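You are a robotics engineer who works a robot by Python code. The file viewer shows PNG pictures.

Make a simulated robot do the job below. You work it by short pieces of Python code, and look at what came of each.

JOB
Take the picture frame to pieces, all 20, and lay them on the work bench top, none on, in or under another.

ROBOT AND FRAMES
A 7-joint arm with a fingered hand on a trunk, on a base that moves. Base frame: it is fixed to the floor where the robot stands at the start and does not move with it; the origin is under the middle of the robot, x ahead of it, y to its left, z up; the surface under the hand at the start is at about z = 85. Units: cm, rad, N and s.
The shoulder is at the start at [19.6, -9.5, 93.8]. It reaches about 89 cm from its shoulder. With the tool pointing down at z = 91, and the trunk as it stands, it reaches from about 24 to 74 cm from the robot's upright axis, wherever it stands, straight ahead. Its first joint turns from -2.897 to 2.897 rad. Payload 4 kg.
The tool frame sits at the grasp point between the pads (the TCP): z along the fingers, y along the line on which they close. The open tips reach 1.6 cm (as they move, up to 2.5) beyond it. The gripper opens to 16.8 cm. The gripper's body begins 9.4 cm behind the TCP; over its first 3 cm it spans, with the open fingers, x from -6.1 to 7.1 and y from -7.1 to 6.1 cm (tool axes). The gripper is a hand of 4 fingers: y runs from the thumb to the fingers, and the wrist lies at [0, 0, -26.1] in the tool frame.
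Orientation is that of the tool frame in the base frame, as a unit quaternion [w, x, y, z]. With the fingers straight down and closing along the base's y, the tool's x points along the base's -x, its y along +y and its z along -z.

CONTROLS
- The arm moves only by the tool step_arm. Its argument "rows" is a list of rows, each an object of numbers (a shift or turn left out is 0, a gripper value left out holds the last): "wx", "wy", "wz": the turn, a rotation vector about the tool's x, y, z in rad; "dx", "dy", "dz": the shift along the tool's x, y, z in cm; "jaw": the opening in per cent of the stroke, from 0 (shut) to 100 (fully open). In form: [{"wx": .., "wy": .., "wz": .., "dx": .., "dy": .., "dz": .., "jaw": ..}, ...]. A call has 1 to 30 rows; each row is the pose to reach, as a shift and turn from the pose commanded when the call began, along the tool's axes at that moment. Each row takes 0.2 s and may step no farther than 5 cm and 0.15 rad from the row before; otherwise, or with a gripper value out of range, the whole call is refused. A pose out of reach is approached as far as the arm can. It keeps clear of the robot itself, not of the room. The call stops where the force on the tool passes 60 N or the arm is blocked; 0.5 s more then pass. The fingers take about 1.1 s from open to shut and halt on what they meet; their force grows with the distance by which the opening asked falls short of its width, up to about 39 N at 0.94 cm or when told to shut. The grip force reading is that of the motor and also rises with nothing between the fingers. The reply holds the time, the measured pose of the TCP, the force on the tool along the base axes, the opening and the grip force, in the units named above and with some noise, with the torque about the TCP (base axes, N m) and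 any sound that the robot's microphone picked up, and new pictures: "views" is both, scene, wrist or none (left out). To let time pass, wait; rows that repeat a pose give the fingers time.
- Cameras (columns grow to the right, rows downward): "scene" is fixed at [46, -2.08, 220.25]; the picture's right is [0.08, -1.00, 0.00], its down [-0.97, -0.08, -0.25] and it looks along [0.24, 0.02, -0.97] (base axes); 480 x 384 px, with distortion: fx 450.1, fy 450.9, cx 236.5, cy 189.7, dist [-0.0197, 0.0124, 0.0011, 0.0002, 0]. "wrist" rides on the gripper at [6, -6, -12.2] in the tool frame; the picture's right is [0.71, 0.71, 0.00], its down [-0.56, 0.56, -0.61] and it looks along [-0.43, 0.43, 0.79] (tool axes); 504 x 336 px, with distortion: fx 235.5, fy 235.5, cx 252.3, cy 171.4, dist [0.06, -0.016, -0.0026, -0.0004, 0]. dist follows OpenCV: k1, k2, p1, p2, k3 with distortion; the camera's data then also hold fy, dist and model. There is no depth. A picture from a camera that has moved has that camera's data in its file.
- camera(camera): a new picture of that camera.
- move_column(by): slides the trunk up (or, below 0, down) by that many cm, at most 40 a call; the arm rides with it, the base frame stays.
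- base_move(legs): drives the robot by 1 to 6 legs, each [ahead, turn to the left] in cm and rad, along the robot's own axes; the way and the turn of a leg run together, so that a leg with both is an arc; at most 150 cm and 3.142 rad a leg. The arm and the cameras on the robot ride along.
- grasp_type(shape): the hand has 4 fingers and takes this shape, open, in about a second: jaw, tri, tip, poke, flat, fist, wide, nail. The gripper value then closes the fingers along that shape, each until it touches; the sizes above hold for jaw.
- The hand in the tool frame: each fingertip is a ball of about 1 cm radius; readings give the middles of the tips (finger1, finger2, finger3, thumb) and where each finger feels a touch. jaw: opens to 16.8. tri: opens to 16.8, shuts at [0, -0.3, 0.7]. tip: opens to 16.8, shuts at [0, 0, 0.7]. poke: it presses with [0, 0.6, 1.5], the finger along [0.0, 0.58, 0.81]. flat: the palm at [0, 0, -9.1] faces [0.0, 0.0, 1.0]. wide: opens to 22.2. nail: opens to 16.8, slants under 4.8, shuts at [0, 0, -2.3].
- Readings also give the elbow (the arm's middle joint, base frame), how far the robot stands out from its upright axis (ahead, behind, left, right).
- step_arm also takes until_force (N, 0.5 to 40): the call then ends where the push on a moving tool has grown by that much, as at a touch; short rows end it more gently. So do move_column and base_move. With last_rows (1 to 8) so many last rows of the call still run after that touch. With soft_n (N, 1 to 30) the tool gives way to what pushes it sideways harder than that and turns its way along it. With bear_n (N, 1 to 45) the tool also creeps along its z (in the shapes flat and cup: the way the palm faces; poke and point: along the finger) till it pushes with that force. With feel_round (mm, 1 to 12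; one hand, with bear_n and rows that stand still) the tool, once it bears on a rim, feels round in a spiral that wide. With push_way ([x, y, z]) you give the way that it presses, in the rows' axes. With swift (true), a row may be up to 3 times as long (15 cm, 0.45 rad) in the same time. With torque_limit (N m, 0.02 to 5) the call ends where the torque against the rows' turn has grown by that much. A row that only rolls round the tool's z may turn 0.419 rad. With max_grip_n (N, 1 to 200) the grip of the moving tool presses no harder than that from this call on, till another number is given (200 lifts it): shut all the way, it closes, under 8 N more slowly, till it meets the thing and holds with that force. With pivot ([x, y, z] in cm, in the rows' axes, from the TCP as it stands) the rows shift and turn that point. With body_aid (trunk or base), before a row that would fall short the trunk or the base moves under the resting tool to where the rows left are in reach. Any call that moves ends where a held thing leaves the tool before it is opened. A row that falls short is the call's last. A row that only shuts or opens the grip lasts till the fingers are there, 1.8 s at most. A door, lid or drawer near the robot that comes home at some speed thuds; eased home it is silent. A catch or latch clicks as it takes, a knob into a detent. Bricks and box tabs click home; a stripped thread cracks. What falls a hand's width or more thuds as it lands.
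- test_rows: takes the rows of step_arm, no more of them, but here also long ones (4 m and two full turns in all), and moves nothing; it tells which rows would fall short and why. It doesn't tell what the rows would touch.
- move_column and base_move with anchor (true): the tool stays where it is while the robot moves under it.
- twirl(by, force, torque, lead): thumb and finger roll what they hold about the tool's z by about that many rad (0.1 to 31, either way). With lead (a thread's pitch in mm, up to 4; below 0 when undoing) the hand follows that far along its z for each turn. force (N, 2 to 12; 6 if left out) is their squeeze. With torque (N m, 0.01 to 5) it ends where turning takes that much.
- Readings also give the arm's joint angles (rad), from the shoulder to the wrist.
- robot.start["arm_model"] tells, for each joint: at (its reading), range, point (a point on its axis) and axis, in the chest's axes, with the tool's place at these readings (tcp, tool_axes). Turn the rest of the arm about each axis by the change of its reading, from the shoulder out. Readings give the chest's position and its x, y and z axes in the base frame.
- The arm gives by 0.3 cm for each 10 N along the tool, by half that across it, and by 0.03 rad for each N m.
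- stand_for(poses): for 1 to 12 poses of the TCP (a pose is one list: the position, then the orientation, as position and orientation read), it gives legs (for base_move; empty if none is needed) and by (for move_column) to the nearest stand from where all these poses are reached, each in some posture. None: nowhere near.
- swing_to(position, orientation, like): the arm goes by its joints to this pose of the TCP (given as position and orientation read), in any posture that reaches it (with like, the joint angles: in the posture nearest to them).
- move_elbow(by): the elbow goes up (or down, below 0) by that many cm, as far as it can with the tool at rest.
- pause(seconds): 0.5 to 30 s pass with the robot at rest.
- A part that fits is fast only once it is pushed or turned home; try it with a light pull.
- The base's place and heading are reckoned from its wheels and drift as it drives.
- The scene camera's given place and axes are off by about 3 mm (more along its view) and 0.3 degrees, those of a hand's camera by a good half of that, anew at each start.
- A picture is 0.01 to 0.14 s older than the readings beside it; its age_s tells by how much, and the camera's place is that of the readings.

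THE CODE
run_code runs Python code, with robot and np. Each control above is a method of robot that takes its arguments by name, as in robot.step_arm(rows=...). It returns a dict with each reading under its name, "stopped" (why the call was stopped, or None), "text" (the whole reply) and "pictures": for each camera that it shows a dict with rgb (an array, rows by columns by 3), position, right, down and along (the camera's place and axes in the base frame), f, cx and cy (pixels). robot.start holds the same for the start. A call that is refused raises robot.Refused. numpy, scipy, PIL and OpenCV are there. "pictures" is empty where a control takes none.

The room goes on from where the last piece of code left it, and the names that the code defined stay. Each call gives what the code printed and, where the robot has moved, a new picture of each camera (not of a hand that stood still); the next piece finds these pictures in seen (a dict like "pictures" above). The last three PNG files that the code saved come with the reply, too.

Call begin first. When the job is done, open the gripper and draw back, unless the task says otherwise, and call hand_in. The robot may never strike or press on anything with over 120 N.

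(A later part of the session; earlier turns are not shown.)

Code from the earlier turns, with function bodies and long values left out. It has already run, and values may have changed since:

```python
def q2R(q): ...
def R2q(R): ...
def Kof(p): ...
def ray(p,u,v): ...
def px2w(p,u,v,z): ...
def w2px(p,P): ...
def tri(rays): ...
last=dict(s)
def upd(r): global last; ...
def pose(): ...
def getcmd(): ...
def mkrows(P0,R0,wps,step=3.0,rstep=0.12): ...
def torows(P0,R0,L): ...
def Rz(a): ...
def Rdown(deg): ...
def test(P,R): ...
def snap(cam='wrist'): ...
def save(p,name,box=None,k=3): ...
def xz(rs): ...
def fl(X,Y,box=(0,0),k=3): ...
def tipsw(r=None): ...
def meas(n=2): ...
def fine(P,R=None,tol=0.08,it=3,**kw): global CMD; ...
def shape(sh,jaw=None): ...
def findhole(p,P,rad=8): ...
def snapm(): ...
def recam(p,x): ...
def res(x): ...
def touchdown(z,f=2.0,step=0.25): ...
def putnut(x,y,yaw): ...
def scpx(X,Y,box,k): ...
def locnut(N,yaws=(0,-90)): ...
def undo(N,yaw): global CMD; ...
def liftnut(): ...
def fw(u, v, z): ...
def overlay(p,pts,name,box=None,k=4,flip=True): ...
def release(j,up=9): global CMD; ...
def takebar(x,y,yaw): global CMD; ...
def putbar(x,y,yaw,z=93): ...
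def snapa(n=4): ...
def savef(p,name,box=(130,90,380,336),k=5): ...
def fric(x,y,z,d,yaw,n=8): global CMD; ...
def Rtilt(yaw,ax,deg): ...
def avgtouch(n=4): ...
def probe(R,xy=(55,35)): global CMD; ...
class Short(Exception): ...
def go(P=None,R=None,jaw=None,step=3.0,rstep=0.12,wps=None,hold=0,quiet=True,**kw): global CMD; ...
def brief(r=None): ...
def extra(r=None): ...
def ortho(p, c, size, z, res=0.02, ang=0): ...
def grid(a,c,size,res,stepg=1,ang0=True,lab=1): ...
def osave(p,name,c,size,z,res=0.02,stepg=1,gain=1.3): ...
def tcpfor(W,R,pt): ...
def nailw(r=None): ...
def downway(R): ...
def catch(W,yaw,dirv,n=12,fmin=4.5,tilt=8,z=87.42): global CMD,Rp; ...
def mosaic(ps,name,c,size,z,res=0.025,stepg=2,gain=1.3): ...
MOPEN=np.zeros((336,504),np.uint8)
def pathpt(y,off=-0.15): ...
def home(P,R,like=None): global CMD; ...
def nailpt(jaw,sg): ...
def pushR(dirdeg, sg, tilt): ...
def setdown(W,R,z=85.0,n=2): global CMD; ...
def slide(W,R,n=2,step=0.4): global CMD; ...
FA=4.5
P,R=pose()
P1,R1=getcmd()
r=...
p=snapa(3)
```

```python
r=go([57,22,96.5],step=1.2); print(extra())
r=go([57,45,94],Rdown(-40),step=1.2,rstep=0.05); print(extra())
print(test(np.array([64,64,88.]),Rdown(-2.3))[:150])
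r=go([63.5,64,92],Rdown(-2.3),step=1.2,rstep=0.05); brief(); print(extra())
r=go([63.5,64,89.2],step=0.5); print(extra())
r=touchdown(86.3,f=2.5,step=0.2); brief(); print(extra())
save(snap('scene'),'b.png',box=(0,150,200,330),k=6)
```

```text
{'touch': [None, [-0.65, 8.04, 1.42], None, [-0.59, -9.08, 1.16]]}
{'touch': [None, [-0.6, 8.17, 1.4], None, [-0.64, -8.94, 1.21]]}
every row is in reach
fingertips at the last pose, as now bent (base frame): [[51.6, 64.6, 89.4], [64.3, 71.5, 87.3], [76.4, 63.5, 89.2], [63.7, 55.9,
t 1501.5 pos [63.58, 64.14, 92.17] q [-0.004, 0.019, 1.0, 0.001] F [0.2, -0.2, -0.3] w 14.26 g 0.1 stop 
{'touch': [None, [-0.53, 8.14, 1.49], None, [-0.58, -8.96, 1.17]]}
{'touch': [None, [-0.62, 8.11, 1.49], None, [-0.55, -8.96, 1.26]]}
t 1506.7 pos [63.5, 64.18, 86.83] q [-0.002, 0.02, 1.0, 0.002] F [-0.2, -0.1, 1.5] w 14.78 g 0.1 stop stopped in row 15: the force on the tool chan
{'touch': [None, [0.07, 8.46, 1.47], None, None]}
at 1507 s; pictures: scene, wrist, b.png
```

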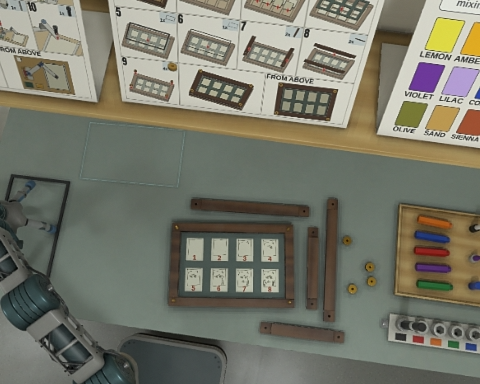

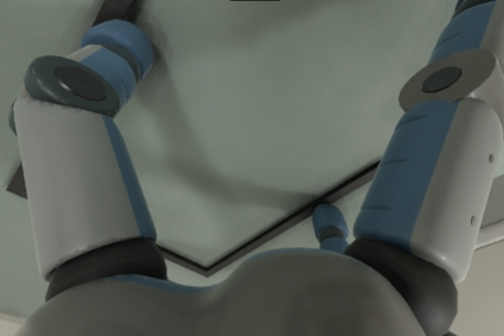

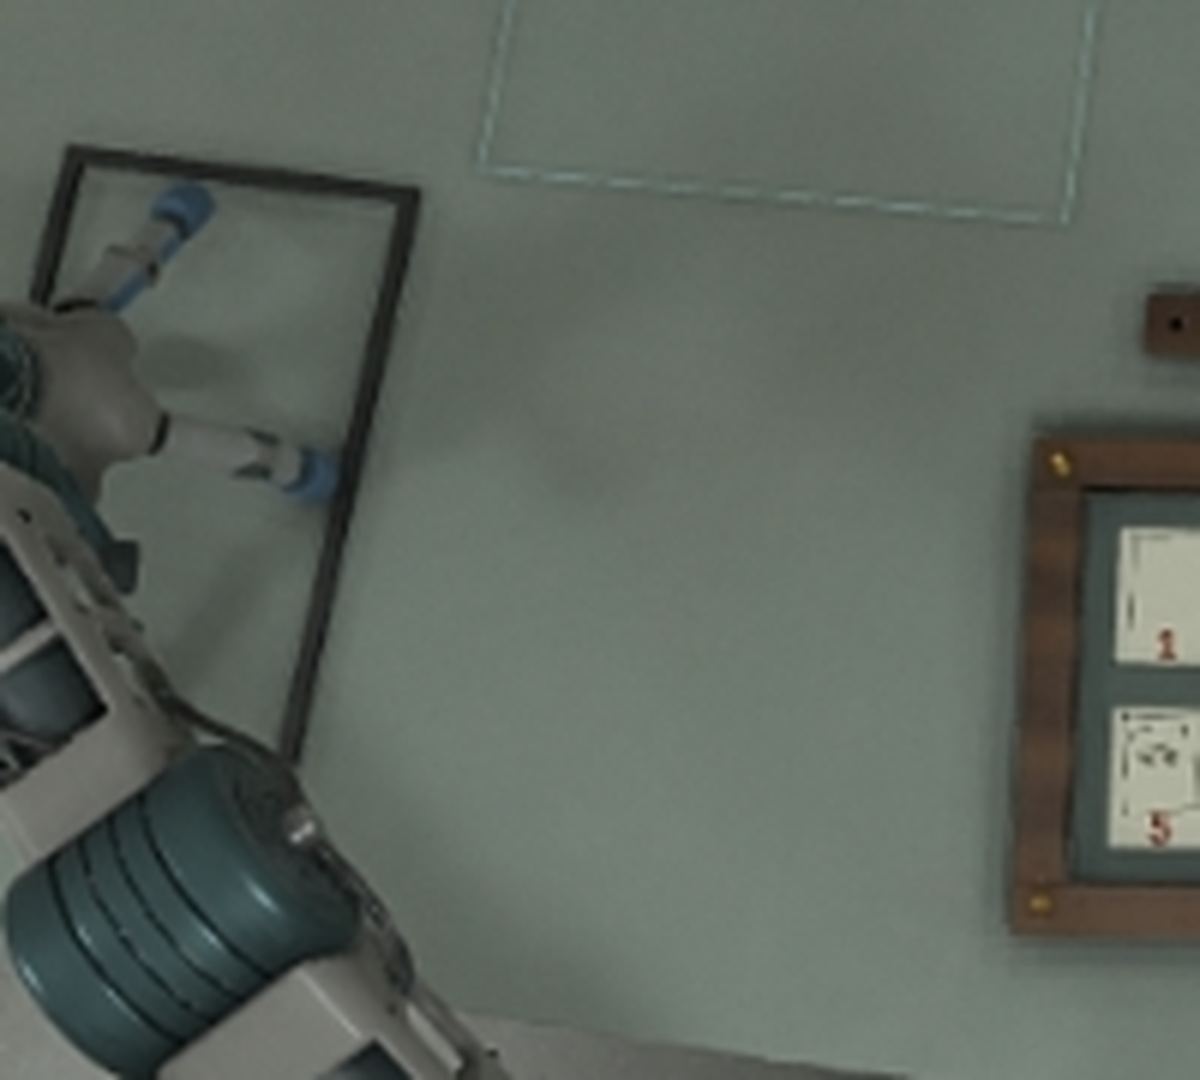

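```python
CMD=None; P,R=pose(); go(P+[0,0,1.2],R,step=0.5); go(jaw=100,P=P+[0,0,6])
go([50,62,100],Rdown(-47)); p=snapa(2); osave(p,'a.png',(64,62),(44,36),85.3,res=0.04,stepg=2)
```

```text
at 1512 s; pictures: scene, wrist, a.png
```

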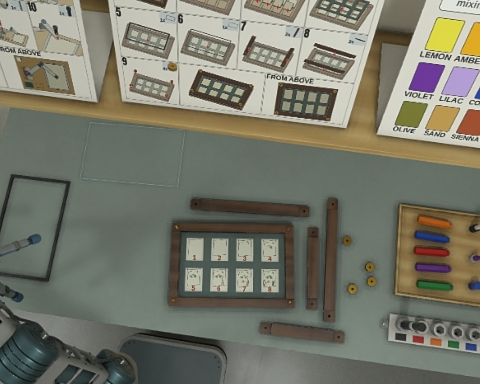

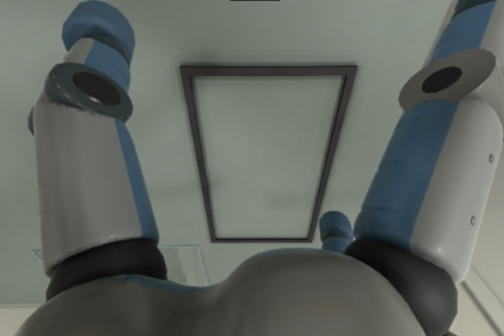

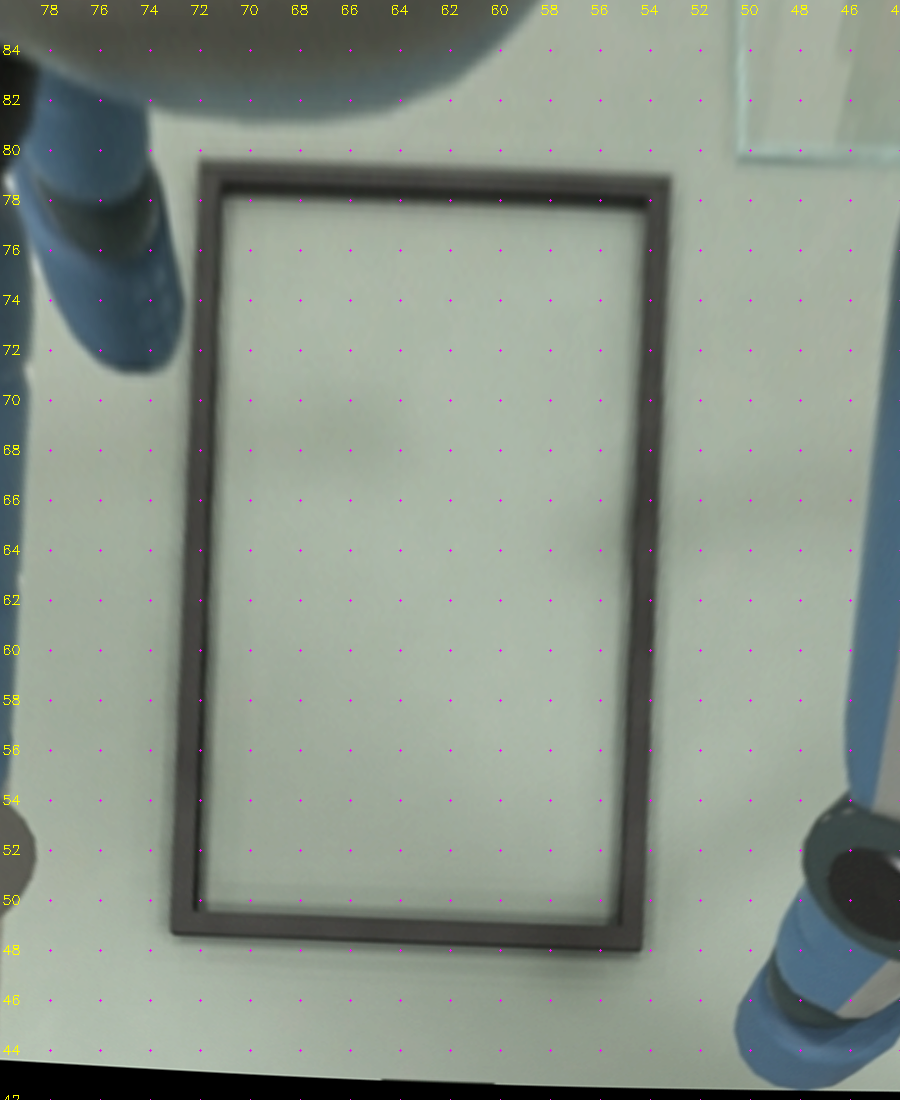

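```python
NAIL=nailpt(60,-1); Rp=pushR(-1,-1,22)
go([52,62,96],Rdown(-90),jaw=60)
print(test(tcpfor([68,63.5,86],Rp,NAIL),Rp)[:100])
setdown([46.6,63.55],Rp)
slide([57,63.4],Rp)
osave(snap('scene'),'a.png',(74,55),(56,46),85.3,res=0.06,stepg=5)
```

```text
every row is in reach
fingertips at the last pose, as now bent (base frame): [[73.1, 75.7, 91.2], [7
down [46.69 63.61 84.95] {'mean force': [-0.05, 0.08, 1.85], 'touch': [None, None, None, [-0.09, -6.42, 1.63]]}
slid [57.17 63.32 85.07] {'mean force': [-0.49, -0.14, 1.73], 'touch': [None, None, None, [0.02, -6.37, 1.74]]} None
at 1527 s; pictures: scene, wrist, a.png
```

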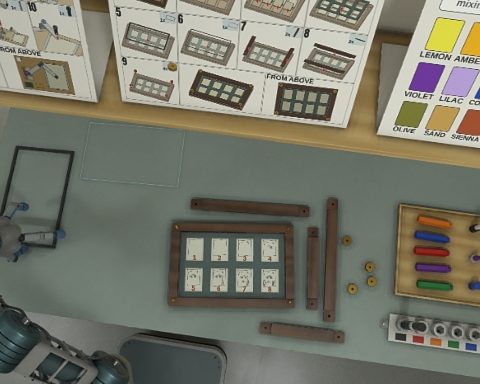

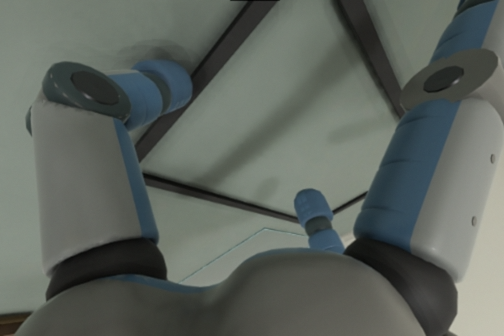

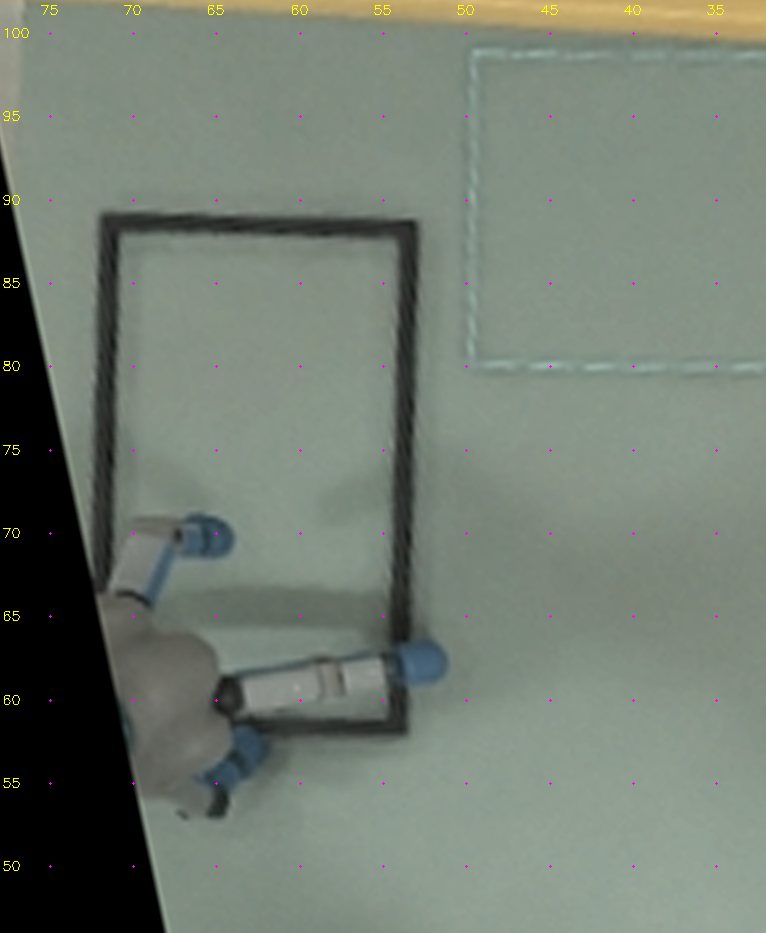

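```python
slide([67.8,63.15],Rp)
P,R=pose(); CMD=(P,R); go(P+[-0.8,0,1.5],R,step=1); go([55,45,97],Rdown(-90))
home([55,15,98],Rdown(-45))
go([55,1,96],Rdown(FA-45),jaw=100); pm=snapa(3)
osave(pm,'a.png',(58,1),(22,22),86.8,res=0.02,stepg=1)
osave(snap('scene'),'b.png',(70,35),(66,90),85.3,res=0.08,stepg=5)
```

```text
slid [67.91 63.16 85.16] {'touch': [None, None, None, [-0.08, -6.39, 1.69]]} None
home [55.02, 15.05, 97.9] [0.688, -0.806, 0.052, 1.859, -0.014, 1.227, -0.717] [-52.6, 6.4] None
at 1541 s; pictures: scene, wrist, a.png, b.png
```

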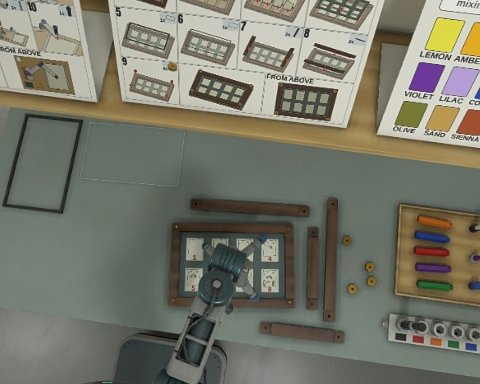

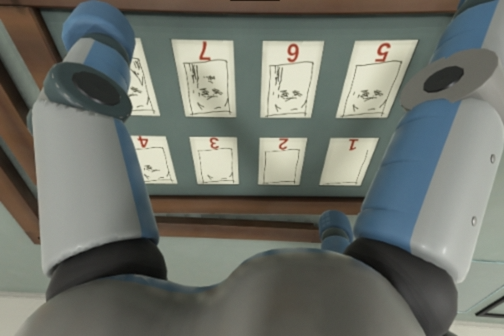

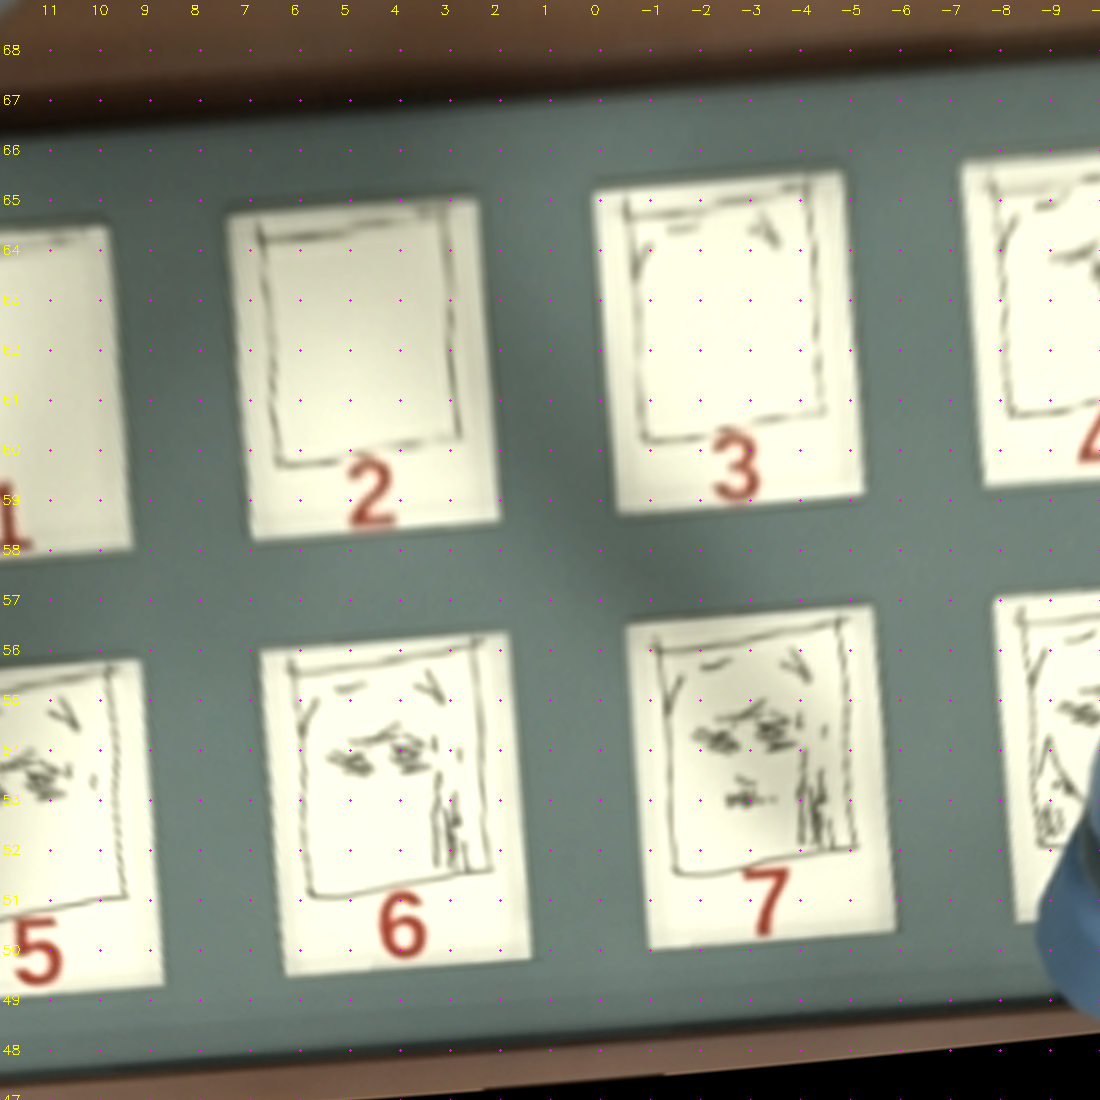

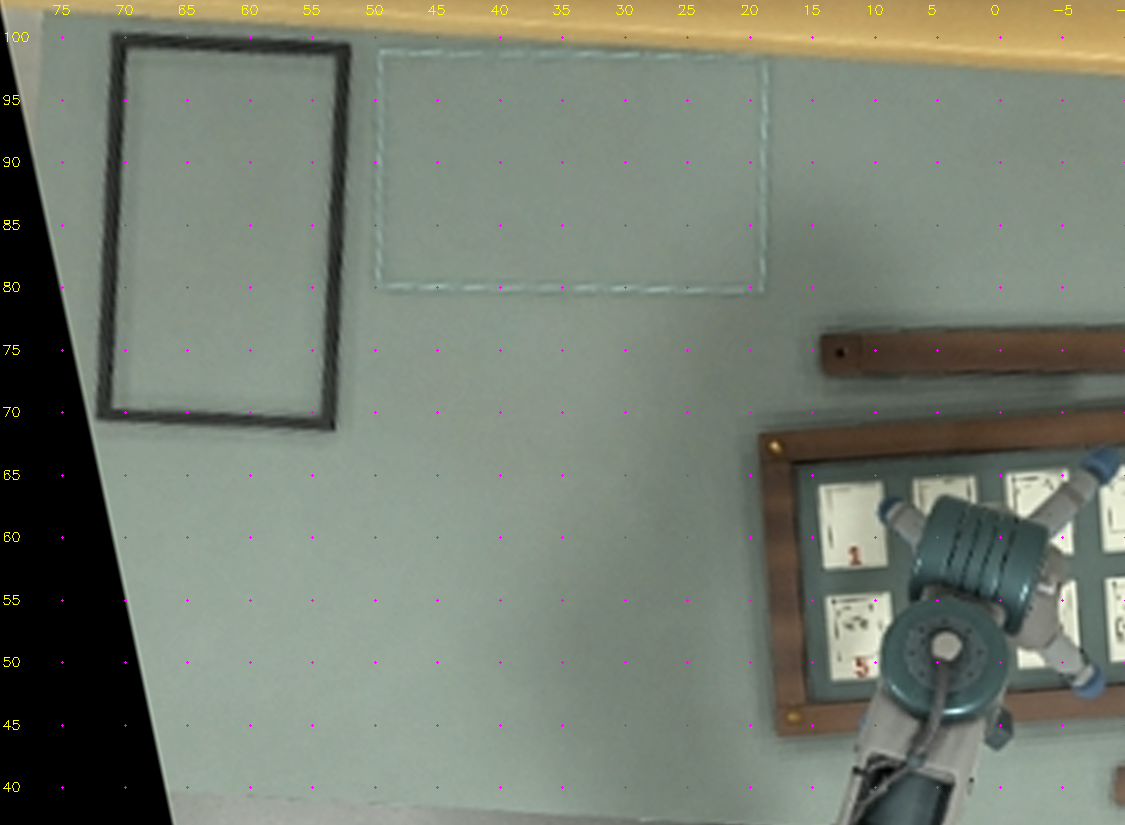

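```python
MC=np.array([57.47,0.70])
shape('jaw',27)
fine([MC[0],MC[1],89.6],Rdown(FA-45),it=2,step=1.5)
p=snapa(2); osave(p,'a.png',(58,1),(12,12),86.8,res=0.015,stepg=1)
r=touchdown(87.9,f=1.5,step=0.15)
r=go(hold=4,bear_n=3)
P,Fp,T,F=avgtouch(2); print(P,Fp,T,F)
```

```text
[57.38  0.69 88.36] [[ 3.27  0.    0.6 ]
 [-0.07  3.26  0.72]
 [-3.2  -0.06  0.77]
 [ 0.03 -3.23  0.67]] [array([3.42, 0.01, 1.8 ]), array([-0.19,  3.35,  1.82]), array([-3.37,  0.  ,  1.79]), array([-0.21, -3.44,  1.77])] [-0.26 -0.27  2.69]
at 1555 s; pictures: scene, wrist, a.png
```

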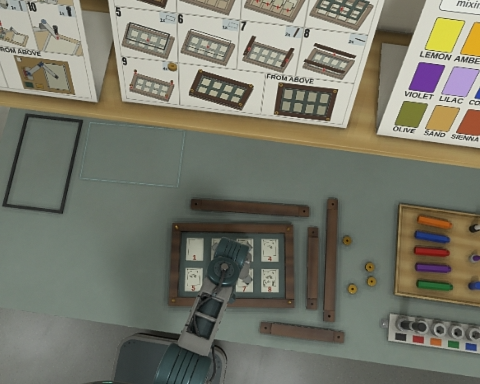

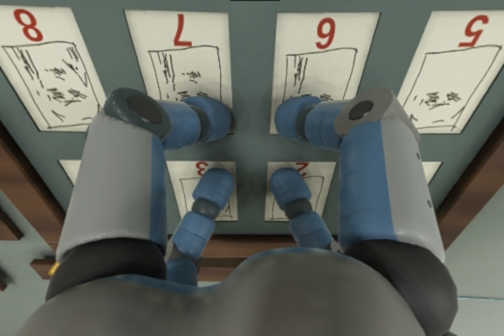

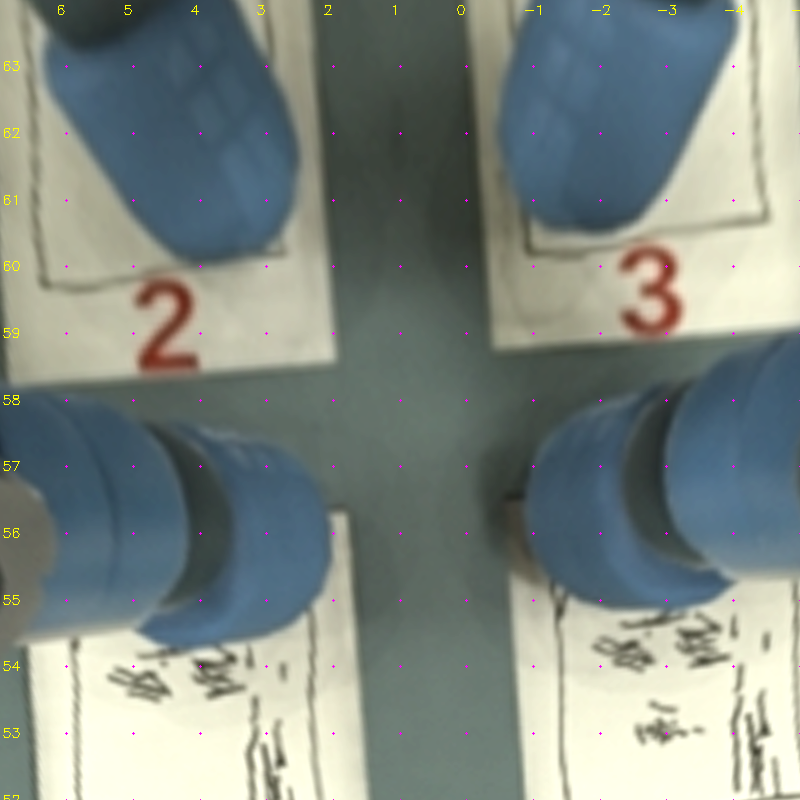

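```python
r=go(jaw=0,hold=4,max_grip_n=7,bear_n=3); brief(); print(extra(),r['fingertips'])
P,R=pose(); CMD=(P,R)
for dz in (0.5,1.5):
    r=go(P+[0,0,dz],R,step=0.15,hold=2); print(r['gripper_width'],r['position'],extra())
```

```text
t 1556.7 pos [57.39, 0.68, 88.41] q [-0.003, 0.345, 0.939, 0.0] F [-0.1, -0.5, 3.3] w 2.18 g 7.2 stop 
{'mean force': [0.13, -0.5, 2.96], 'touch': [[2.34, -0.44, 1.76], [-0.17, 2.27, 1.83], [-2.3, 0.36, 1.74], [0.31, -2.25, 1.82]]} [[2.23, 0.02, 0.7], [0.01, 2.27, 0.75], [-2.2, -0.04, 0.7], [0.0, -2.11, 0.72]]
2.15 [57.41, 0.84, 88.85] {'mean force': [0.39, 0.05, -0.45], 'touch': [[2.38, -0.61, 1.83], [-0.27, 2.28, 1.78], [-2.26, 0.25, 1.76], [0.48, -2.21, 1.73]]}
2.15 [57.43, 0.61, 89.78] {'mean force': [-0.18, 0.08, -0.65], 'touch': [[2.33, -0.43, 1.82], [-0.33, 2.27, 1.75], [-2.16, 0.39, 1.83], [0.48, -2.23, 1.78]]}
at 1560 s; pictures: scene, wrist
```

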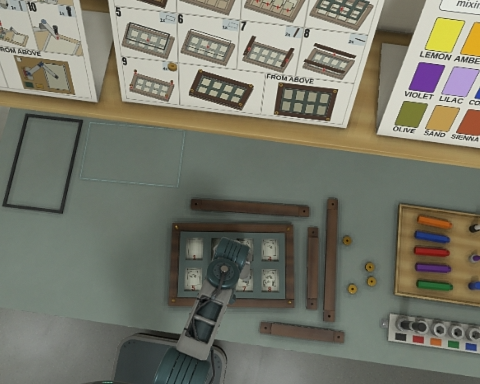

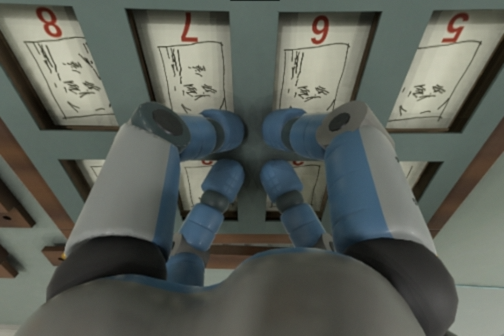

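```python
r=go(P+[0,0,5.5],R,step=0.4); print(extra())
r=go([62,22,94],Rdown(-45),step=1.2,rstep=0.05); print(extra())
r=go([67.8,36.8,93.5],Rdown(-45.5),step=1.2,rstep=0.05); print(extra())
fine([67.8,36.8,91],it=2,step=0.6)
p=snapa(2); save(p,'a.png',k=2)
osave(snap('scene'),'b.png',(70,35),(40,50),89.2,res=0.05,stepg=5)
```

```text
{'touch': [[2.32, -0.54, 1.79], [-0.31, 2.33, 1.78], [-2.18, 0.34, 1.83], [0.57, -2.18, 1.73]]}
{'touch': [[2.22, -0.48, 1.76], [-0.44, 2.3, 1.76], [-2.23, 0.3, 1.78], [0.49, -2.14, 1.79]]}
{'touch': [[2.32, -0.61, 1.83], [-0.41, 2.3, 1.81], [-2.23, 0.4, 1.73], [0.59, -2.13, 1.78]]}
at 1575 s; pictures: scene, wrist, a.png, b.png
```

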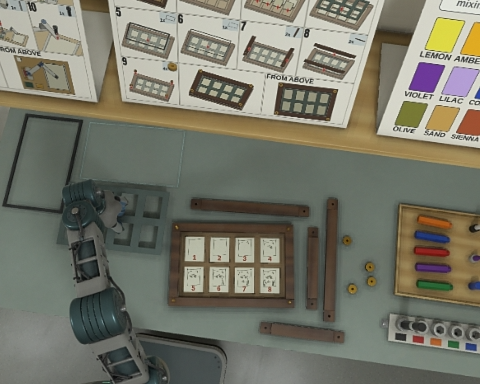

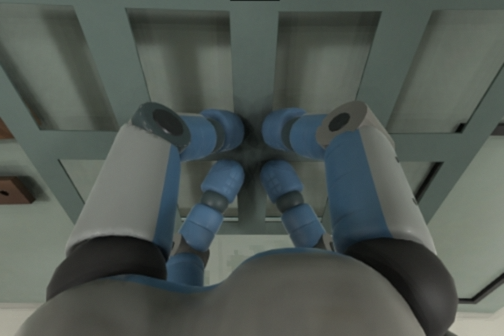

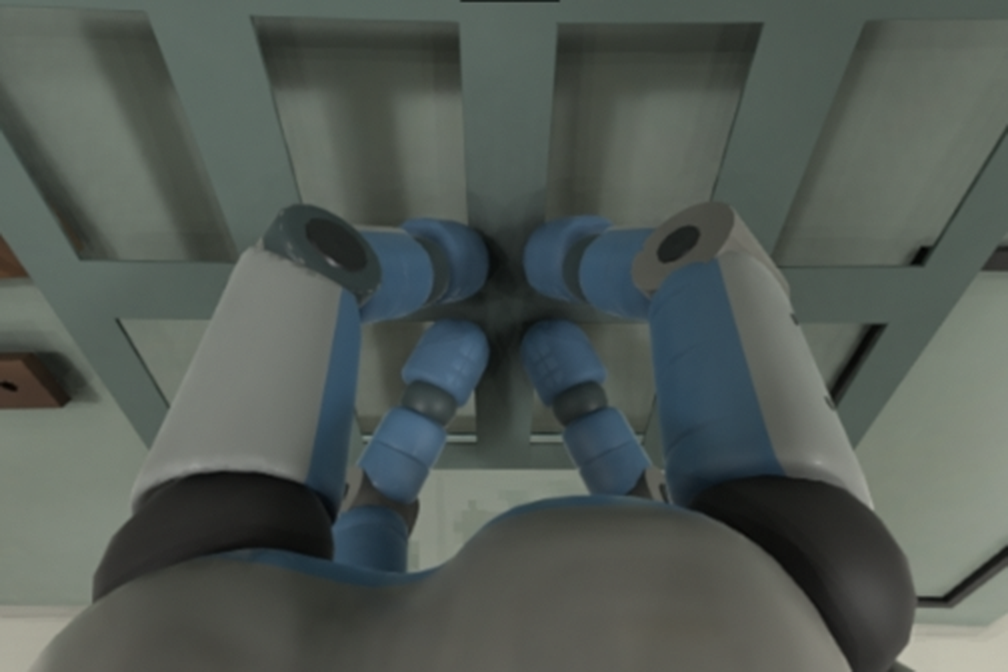

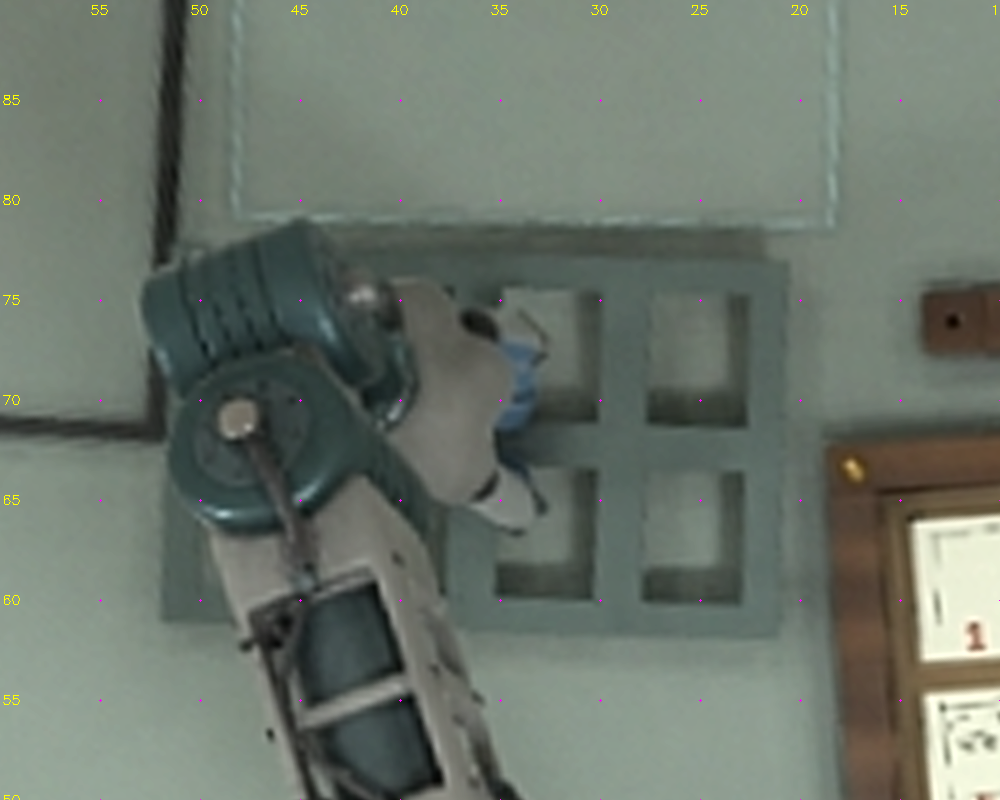

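```python
fine([67.7,36.65,88],it=2,step=0.5)
r=touchdown(86.3,f=2,step=0.15); brief()
release(25)
go([55,10,96],Rdown(FA-45),jaw=100)
ps=[]
for x,y in [(53,12),(53,1),(54,-10),(63,-10),(62,1),(62,12)]:
    go([x,y,92.5],Rdown(FA-45)); ps.append((snapa(3),MOPEN))
mosaic(ps,'a.png',(57.5,0.7),(26,38),86.55,res=0.025,stepg=2,gain=1.15)
savef(ps[1][0],'b.png',box=(130,130,380,336),k=6)
```

```text
t 1582.2 pos [67.62, 36.74, 86.86] q [-0.002, 0.389, 0.921, 0.001] F [0.8, -1.0, 0.3] w 2.19 g 4.6 stop stopped in row 11: the force on the tool chan
t 1585.6 pos [67.5, 36.97, 96.1] q [0.001, 0.386, 0.923, 0.003] F [-1.0, -0.1, -0.4] w 4.21 g 0.0 stop
at 1601 s; pictures: scene, wrist, a.png, b.png
```

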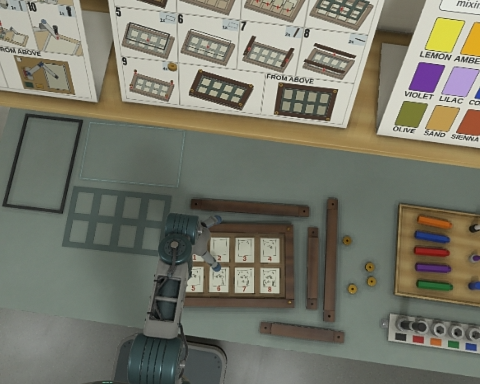

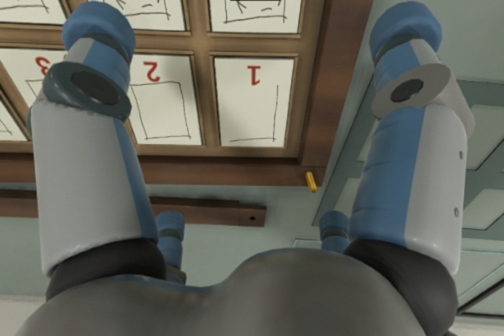

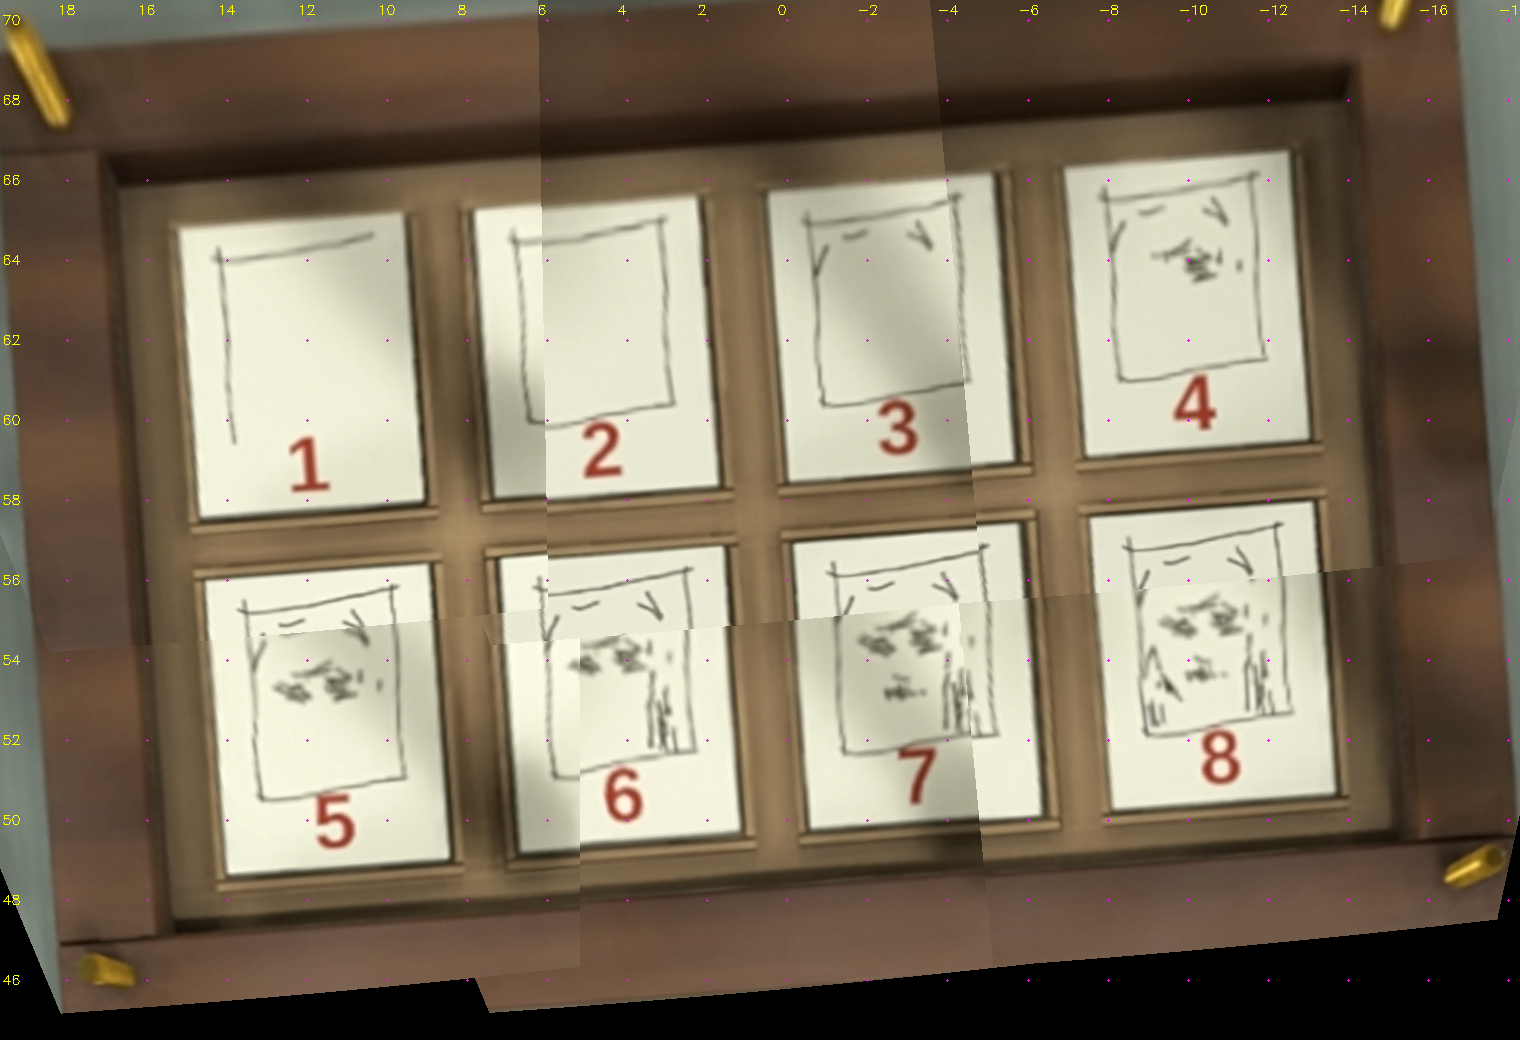

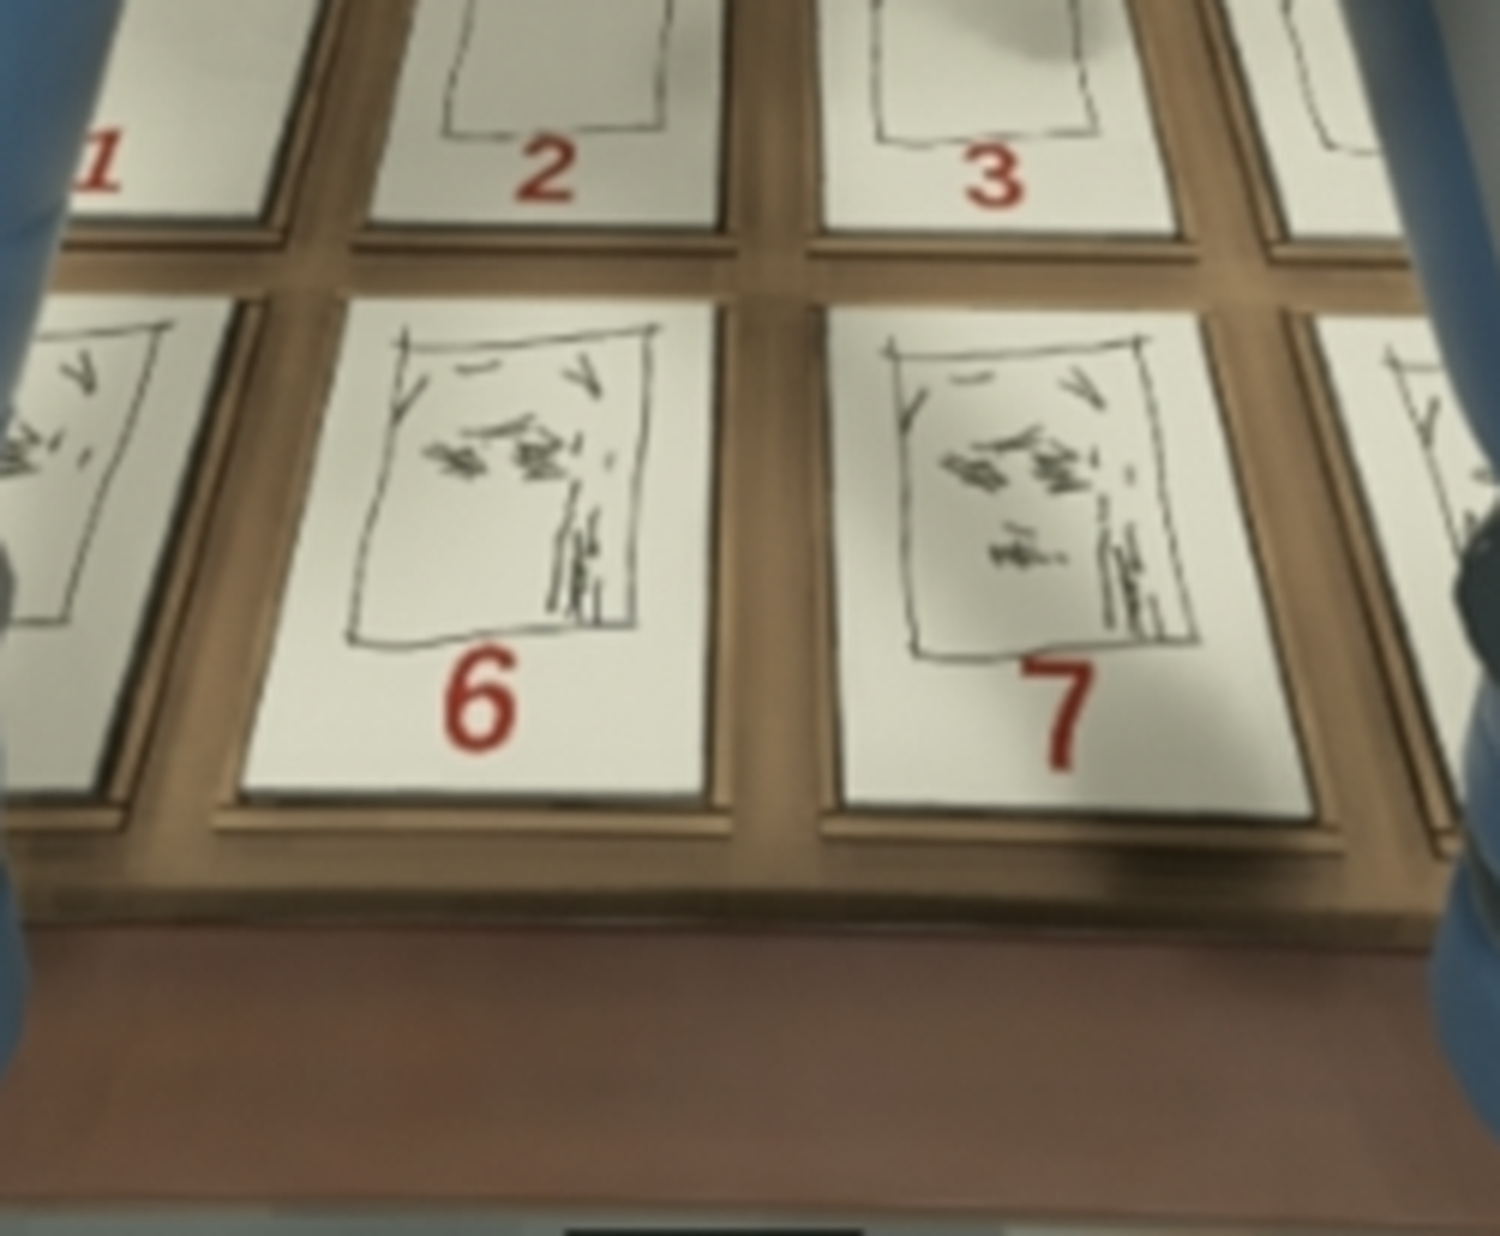

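```python
FA=4.2
def cardpos(n):
    row=0 if n<=4 else 1; col=(n-1)%4
    a=np.array([[61.4,12.12],[52.5,11.48]])[row]; b=np.array([[62.89,-9.98],[54.11,-10.6]])[row]
    return a+(b-a)*col/3
go([58,10,95],Rdown(FA)); shape('tip',29)
c=cardpos(1)
fine([c[0],c[1],89.6],Rdown(FA),it=2,step=1.5)
p=snapa(2); osave(p,'a.png',c,(12,12),86.55,res=0.015,stepg=1,gain=1.1)
r=touchdown(87.7,f=1.5,step=0.15)
P,Fp,T,F=avgtouch(3); print(P,Fp,T,F)
```

```text
[61.34 12.3  88.1 ] [[ 12.42  -0.05  -1.33]
 [  0.01   3.29   0.7 ]
 [-12.36   0.04  -1.35]
 [  0.    -3.44   0.7 ]] [None, array([0.02, 4.38, 0.74]), None, None] [ 0.24 -1.66  1.16]
at 1617 s; pictures: scene, wrist, a.png
```

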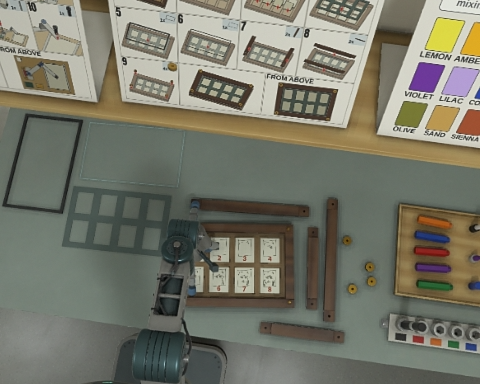

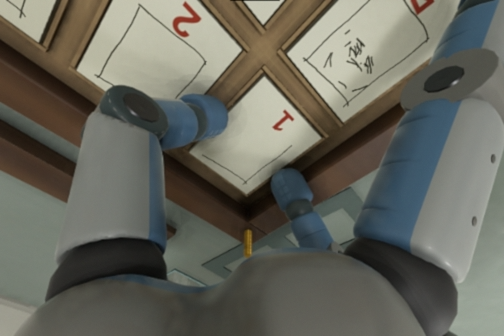

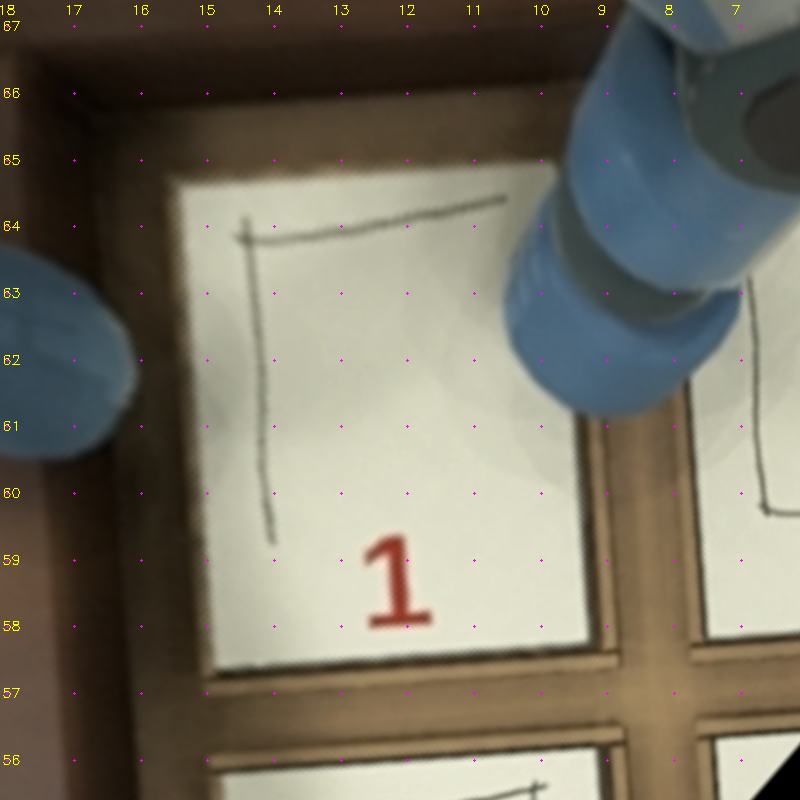

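```python
CMD=None
r=go(jaw=0,hold=3,max_grip_n=5); brief(); print(extra(),r['fingertips'])
P,R=pose(); CMD=(P,R)
for dz in (0.5,2.0):
    r=go(P+[0,0,dz],R,step=0.2,hold=2,until_force=4); print(r['gripper_width'],r['position'],extra())
```

```text
t 1619.1 pos [61.37, 12.29, 88.24] q [-0.002, -0.035, 0.999, -0.004] F [-0.3, -0.6, -0.4] w 4.26 g 4.4 stop 
{'mean force': [-0.08, -0.62, 1.1], 'touch': [None, [-0.12, 2.97, 1.63], None, [0.01, -3.17, 1.69]]} [[10.46, -0.03, 0.11], [0.0, 3.0, 0.59], [-10.49, 0.01, 0.19], [-0.03, -3.11, 0.83]]
STOPPED: stopped in row 4: the held thing left the tool; the commanded pose is now the measured one
3.83 [61.27, 12.27, 88.43] {'touch': [None, None, None, [-0.01, -2.77, 1.61]]}
1.1 [61.39, 12.4, 90.26] {'mean force': [-0.24, 0.33, -0.21]}
at 1624 s; pictures: scene, wrist
```

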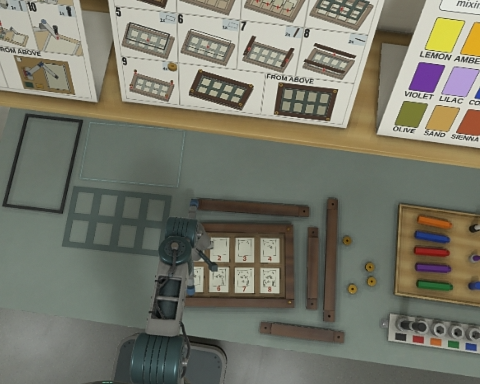

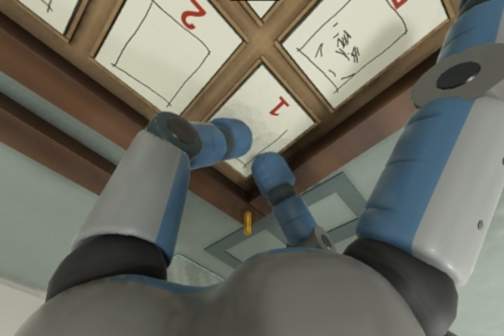

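```python
CMD=None; go([61.4,12.3,92],Rdown(FA),jaw=29,hold=1)
def level(x,y,jaw,yaw=FA):
    global CMD
    go([x,y,90.2],Rdown(yaw),jaw=jaw,hold=1); fine([x,y,88.9],it=2,step=0.7)
    r=touchdown(87.5,f=1.5,step=0.12); r=go(hold=4,bear_n=2)
    P,Fp,T,F=avgtouch(4)
    R=q2R(last['orientation'])
    print(jaw,P,[None if t is None else (t,round((P+R@t)[2],2)) for t in T[1::2]],F)
    CMD=None; go(P+[0,0,2])
c=cardpos(2)+[-0.15,0.1]
level(c[0],c[1],15)
level(c[0],c[1],31)
level(c[0],c[1],24)
go([c[0]-2,c[1],92.],Rdown(FA-45),jaw=100); p=snapa(6)
savef(p,'a.png',box=(190,150,320,260),k=11)
```

```text
15 [61.84  4.9  88.35] [None, (array([ 0.07, -2.3 ,  1.77]), np.float64(86.59))] [0.04 0.07 2.38]
31 [61.86  4.84 87.91] [None, (array([-0.08, -3.44,  1.57]), np.float64(86.36))] [-0.06  0.05  2.38]
24 [61.82  4.96 88.2 ] [(array([0.01, 2.74, 1.47]), np.float64(86.71)), (array([ 0.11, -2.98,  1.69]), np.float64(86.53))] [0.15 0.4  2.98]
at 1660 s; pictures: scene, wrist, a.png
```

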